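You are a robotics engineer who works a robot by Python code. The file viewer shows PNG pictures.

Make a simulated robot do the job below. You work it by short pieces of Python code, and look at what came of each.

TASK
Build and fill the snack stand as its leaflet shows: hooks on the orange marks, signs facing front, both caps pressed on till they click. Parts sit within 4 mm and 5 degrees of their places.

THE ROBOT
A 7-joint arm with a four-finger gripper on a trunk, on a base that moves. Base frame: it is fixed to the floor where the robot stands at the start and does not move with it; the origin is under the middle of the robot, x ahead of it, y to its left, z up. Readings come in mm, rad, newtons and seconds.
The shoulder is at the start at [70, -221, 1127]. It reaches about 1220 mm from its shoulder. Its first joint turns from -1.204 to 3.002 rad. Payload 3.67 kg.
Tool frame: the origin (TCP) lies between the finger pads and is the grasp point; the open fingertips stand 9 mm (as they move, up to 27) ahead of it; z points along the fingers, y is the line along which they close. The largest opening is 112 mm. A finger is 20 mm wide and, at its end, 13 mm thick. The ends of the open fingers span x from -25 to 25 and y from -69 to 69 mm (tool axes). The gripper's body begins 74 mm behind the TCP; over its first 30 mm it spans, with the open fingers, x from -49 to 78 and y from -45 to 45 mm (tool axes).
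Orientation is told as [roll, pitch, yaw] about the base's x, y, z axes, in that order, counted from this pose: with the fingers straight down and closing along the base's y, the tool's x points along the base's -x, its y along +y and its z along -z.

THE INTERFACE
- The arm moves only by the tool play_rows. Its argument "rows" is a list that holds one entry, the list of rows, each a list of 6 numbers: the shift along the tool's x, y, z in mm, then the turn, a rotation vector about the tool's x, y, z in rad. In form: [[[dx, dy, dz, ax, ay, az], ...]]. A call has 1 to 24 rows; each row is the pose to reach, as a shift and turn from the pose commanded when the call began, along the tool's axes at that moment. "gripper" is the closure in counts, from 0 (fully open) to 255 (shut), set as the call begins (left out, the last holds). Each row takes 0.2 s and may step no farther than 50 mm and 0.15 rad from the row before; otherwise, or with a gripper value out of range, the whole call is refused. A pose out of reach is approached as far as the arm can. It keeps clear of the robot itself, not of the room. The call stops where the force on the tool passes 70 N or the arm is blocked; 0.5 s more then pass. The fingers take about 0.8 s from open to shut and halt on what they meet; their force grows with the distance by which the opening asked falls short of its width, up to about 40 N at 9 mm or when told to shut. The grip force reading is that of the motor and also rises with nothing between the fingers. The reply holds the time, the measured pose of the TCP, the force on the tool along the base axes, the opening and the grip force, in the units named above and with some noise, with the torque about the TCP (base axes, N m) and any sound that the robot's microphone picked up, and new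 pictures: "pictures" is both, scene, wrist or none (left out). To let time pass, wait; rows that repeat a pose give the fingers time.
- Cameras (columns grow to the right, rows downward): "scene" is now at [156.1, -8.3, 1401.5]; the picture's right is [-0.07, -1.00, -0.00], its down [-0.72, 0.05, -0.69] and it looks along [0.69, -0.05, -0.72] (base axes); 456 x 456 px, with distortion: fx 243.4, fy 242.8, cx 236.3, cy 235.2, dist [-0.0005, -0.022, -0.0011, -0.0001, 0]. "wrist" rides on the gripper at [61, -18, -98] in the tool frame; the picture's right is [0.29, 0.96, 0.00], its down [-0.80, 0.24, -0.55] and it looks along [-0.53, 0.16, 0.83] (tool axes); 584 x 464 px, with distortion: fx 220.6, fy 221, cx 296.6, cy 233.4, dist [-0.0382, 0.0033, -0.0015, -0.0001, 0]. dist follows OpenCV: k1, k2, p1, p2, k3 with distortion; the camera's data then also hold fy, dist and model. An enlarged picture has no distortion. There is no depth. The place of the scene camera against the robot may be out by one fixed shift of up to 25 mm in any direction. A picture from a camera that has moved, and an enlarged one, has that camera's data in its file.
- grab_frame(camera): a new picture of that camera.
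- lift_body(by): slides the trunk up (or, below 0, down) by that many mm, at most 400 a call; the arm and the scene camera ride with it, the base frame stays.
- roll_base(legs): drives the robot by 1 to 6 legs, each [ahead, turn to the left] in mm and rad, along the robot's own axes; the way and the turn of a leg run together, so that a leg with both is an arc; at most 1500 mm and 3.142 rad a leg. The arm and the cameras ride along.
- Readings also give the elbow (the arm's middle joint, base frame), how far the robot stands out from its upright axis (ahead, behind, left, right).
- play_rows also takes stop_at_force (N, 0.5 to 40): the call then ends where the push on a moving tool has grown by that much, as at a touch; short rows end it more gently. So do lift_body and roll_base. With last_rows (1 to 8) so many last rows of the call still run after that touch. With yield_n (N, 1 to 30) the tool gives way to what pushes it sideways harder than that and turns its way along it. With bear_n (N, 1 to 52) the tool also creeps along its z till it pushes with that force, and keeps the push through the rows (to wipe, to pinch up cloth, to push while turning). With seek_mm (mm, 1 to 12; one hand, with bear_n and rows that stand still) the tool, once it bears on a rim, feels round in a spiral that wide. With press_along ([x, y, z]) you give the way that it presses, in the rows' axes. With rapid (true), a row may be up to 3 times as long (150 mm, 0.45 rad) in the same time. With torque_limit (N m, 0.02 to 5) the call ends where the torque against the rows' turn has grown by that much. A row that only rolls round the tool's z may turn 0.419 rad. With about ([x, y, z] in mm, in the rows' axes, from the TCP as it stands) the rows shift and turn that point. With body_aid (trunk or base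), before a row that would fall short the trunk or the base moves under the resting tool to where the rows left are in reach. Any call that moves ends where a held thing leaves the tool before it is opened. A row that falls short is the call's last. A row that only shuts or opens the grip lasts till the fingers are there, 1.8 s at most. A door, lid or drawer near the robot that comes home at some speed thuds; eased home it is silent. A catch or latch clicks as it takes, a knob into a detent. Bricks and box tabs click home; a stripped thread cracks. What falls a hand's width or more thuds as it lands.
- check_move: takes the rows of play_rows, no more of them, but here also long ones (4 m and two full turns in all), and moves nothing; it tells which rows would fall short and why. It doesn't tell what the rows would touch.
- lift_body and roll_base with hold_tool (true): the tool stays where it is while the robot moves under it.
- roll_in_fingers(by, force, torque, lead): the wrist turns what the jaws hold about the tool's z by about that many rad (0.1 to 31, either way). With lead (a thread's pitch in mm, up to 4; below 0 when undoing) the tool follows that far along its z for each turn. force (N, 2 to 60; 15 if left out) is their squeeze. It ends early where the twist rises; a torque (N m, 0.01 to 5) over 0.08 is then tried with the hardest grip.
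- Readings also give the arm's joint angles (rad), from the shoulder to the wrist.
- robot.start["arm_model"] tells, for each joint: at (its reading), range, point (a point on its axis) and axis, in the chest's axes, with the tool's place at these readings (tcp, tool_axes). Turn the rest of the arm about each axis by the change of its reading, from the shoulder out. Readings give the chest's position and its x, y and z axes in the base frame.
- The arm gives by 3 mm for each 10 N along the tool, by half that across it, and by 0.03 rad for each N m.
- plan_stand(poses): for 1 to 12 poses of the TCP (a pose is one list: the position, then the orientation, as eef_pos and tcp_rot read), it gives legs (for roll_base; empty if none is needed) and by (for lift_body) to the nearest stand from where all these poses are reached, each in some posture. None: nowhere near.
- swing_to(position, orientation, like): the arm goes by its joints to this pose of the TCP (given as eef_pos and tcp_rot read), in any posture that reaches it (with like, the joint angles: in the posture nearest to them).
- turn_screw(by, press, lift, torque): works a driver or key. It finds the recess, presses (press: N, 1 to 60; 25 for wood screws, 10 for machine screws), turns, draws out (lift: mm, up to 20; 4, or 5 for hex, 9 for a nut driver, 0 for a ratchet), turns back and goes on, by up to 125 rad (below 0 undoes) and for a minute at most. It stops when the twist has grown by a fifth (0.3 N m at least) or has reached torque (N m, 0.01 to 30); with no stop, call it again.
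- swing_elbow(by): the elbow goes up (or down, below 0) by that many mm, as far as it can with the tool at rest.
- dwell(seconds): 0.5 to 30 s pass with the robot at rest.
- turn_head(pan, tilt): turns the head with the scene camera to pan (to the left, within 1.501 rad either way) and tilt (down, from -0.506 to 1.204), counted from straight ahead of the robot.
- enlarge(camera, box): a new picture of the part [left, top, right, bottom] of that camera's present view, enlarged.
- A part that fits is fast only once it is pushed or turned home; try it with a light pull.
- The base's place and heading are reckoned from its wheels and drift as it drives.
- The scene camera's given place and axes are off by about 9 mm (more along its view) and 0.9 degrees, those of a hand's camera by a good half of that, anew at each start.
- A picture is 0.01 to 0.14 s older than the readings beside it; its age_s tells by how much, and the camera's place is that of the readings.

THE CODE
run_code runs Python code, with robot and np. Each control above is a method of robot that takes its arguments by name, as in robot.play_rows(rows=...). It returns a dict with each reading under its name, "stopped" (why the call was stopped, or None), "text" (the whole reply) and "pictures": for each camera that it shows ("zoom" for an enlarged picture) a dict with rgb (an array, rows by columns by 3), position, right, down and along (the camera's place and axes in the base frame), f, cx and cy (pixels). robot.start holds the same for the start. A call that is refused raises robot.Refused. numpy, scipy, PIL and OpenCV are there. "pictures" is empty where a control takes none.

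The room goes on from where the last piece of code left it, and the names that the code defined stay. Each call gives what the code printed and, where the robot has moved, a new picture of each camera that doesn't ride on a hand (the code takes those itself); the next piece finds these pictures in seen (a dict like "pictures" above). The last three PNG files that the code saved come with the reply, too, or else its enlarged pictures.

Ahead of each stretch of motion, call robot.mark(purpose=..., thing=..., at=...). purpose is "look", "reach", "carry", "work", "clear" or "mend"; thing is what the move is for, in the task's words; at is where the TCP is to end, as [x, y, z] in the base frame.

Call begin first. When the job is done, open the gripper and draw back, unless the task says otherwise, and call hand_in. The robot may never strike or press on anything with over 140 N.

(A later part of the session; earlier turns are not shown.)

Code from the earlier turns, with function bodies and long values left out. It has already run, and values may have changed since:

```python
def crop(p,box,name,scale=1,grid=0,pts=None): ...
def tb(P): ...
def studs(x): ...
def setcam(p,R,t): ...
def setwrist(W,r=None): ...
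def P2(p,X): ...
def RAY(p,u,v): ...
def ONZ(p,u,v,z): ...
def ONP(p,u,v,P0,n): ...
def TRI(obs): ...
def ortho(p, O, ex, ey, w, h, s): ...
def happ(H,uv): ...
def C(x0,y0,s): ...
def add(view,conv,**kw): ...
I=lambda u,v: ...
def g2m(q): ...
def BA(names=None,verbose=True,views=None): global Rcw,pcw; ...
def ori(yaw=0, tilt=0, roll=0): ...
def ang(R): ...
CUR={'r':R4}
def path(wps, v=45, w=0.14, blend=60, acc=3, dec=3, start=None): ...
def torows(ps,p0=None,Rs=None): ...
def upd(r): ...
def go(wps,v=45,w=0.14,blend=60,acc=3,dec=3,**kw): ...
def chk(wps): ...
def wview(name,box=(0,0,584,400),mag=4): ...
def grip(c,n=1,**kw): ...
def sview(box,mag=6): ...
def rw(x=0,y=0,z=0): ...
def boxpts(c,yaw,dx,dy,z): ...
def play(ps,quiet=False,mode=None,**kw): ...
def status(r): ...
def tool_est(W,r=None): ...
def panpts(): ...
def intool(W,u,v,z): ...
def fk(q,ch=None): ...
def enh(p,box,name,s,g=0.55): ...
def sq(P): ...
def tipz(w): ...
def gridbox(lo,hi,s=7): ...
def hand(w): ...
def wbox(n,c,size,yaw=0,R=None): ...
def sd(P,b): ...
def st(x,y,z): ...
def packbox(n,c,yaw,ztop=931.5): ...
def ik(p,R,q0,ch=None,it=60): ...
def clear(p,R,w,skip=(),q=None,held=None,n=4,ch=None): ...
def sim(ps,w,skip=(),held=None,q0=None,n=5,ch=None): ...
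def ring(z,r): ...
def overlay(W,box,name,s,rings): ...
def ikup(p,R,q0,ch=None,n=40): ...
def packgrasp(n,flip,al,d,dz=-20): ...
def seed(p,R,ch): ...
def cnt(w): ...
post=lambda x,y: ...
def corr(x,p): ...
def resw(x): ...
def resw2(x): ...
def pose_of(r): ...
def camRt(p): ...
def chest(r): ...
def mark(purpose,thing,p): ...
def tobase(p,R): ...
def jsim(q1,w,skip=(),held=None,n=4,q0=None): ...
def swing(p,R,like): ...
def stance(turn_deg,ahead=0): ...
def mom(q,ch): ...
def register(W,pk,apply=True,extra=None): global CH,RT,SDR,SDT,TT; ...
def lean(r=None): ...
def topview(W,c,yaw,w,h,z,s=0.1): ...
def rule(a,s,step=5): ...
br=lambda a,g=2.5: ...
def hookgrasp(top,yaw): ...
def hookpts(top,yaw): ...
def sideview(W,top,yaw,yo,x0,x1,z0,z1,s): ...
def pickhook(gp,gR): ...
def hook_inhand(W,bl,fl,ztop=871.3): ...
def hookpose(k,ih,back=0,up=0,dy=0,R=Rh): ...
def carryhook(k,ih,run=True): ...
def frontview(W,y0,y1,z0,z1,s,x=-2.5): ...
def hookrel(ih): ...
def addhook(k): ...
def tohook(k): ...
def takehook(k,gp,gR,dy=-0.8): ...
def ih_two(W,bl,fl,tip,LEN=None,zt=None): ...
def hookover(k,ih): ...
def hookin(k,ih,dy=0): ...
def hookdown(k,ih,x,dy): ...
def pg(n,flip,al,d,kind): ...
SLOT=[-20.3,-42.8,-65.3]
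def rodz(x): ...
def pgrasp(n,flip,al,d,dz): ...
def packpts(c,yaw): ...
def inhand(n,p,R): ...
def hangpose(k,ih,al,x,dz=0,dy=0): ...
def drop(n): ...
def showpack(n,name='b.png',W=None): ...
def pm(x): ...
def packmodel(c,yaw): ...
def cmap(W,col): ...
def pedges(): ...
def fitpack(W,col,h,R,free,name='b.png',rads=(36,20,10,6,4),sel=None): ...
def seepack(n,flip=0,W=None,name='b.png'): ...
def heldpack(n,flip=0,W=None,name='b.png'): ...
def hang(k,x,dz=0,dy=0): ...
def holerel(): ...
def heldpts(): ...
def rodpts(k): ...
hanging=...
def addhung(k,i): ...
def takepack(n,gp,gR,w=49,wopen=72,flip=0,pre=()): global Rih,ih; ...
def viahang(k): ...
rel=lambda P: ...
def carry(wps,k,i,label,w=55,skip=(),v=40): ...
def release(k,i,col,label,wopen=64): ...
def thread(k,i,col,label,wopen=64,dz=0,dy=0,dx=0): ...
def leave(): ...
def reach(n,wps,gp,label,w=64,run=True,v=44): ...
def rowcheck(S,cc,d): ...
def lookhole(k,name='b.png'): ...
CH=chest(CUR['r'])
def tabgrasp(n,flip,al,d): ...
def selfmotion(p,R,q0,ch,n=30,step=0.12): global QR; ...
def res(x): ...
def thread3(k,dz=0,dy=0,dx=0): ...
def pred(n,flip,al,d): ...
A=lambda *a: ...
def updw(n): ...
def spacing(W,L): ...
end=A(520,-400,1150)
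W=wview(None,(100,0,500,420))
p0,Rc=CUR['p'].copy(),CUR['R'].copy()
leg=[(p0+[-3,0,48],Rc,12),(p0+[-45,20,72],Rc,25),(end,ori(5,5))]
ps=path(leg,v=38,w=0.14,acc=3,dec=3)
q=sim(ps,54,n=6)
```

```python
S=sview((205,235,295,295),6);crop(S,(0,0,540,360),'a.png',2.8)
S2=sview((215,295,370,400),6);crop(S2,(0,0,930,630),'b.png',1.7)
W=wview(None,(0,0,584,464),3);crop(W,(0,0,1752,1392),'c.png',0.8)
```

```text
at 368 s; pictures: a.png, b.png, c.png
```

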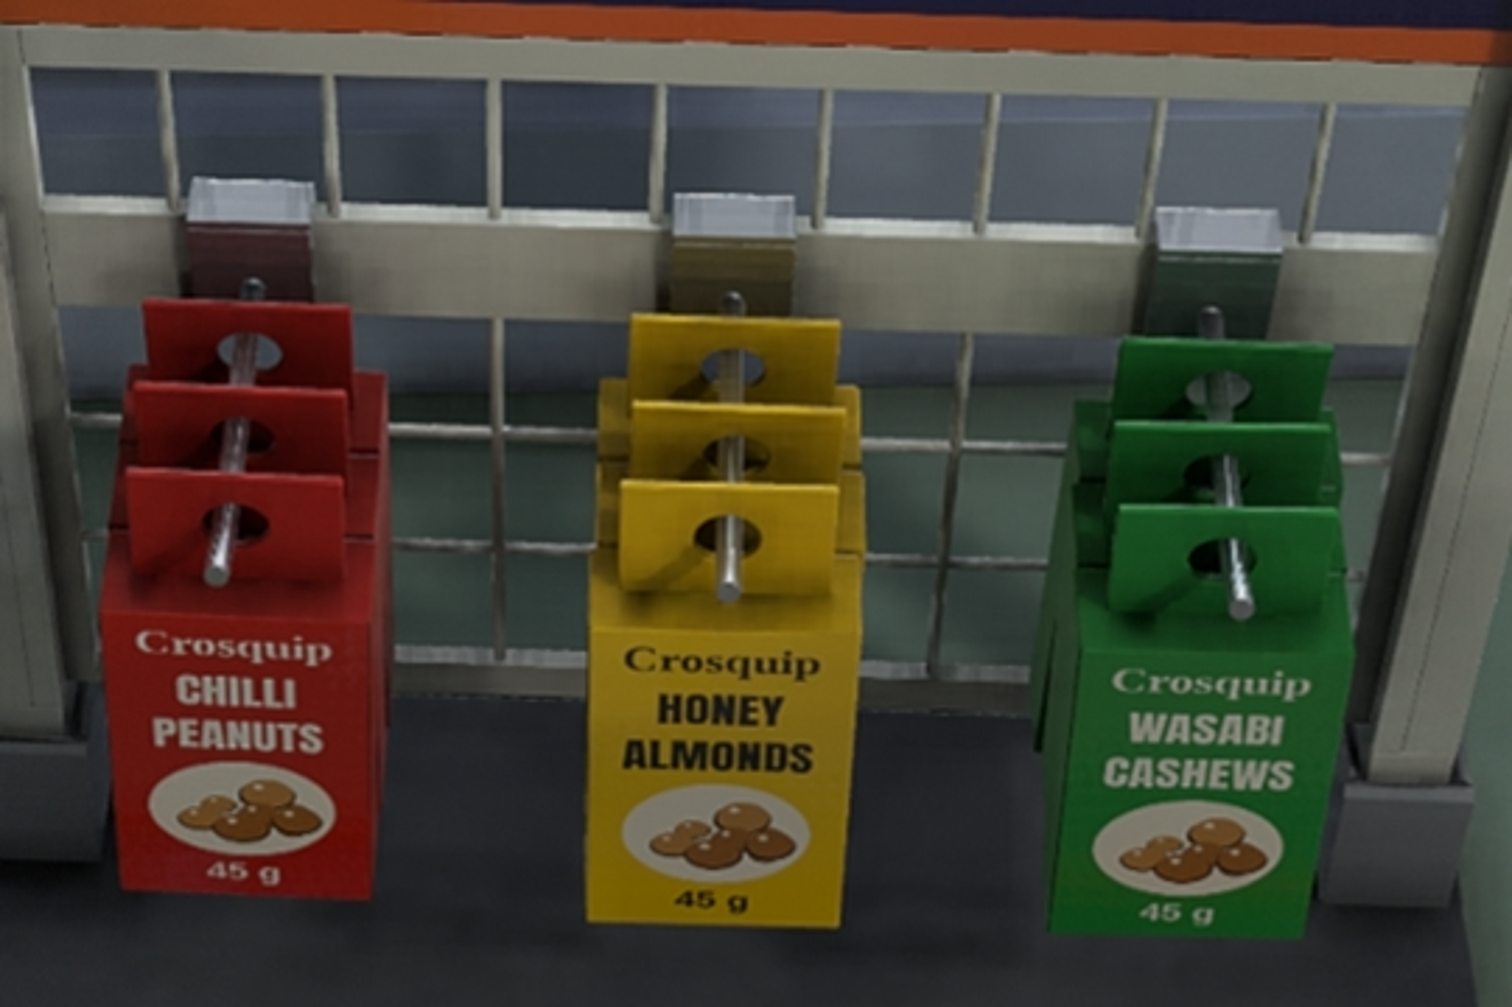

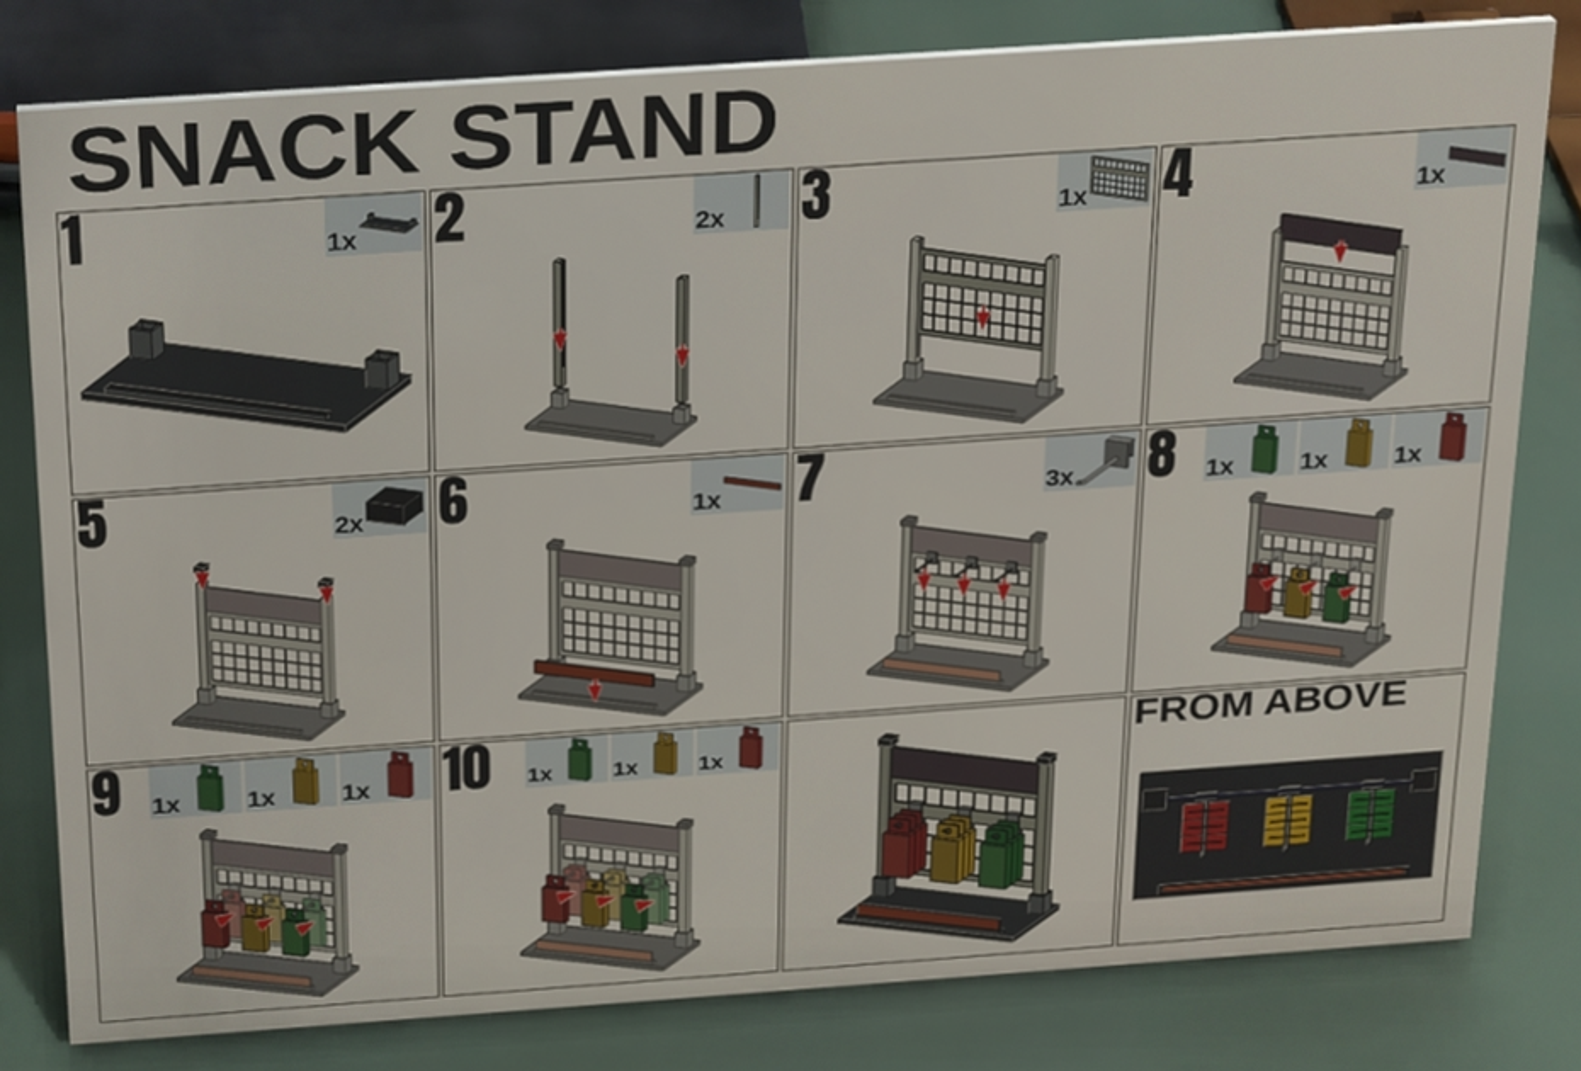

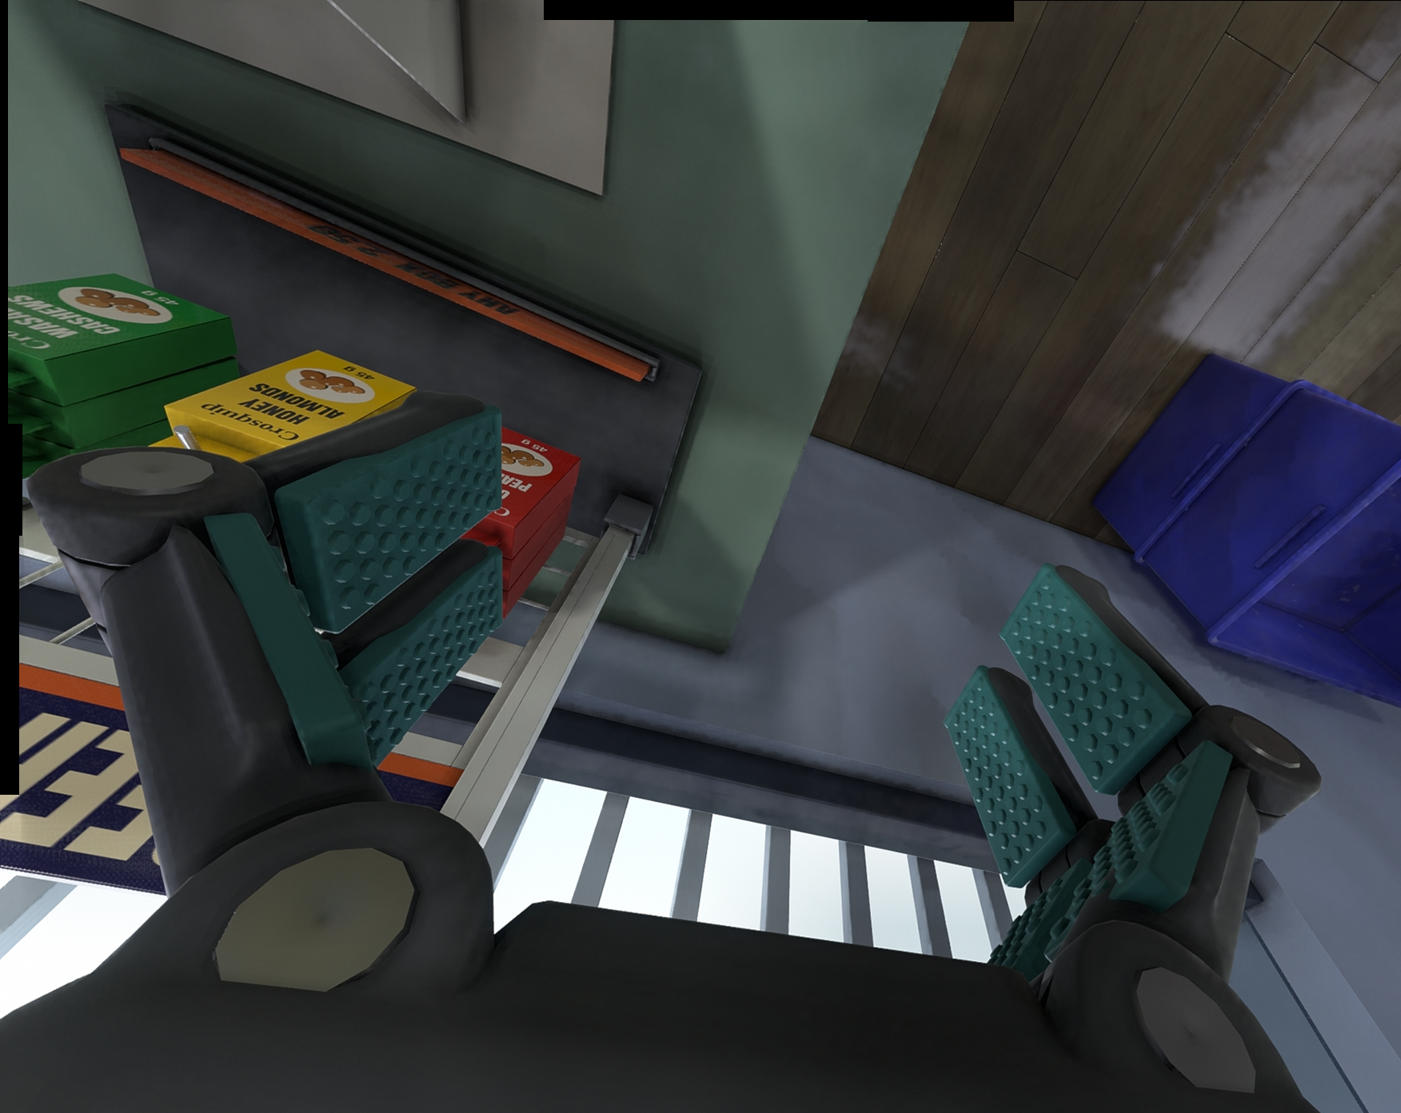

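```python
rowcheck(S,C(0,0,2.8),{'R':((1157,207),(1277,210),((1124,337),(1333,345)),((1115,422),(1331,426)),((1119,504),(1339,508))),
 'M':((674,193),(795,196),((631,314),(840,321)),((633,402),(846,409)),((620,480),(838,487))),
 'L':((191,179),(314,182),((144,299),(351,306)),((134,383),(347,391)),((126,468),(344,477)))})
print(SLOT)
```

```text
R x, dy, yaw [(-21.0, -1.6, -0.7), (-43.9, 1.4, 0.9), (-65.8, 2.0, 0.9)]
M x, dy, yaw [(-18.4, -0.7, -0.3), (-42.8, -1.6, -0.1), (-63.8, 0.5, -0.1)]
L x, dy, yaw [(-18.3, -0.5, -0.3), (-42.0, -1.2, -0.5), (-65.1, -2.3, -0.6)]
[-20.3, -42.8, -65.3]
at 368 s; pictures: none, as the robot has not moved
```

Request:
hand_in()

```text
Handed in.
```

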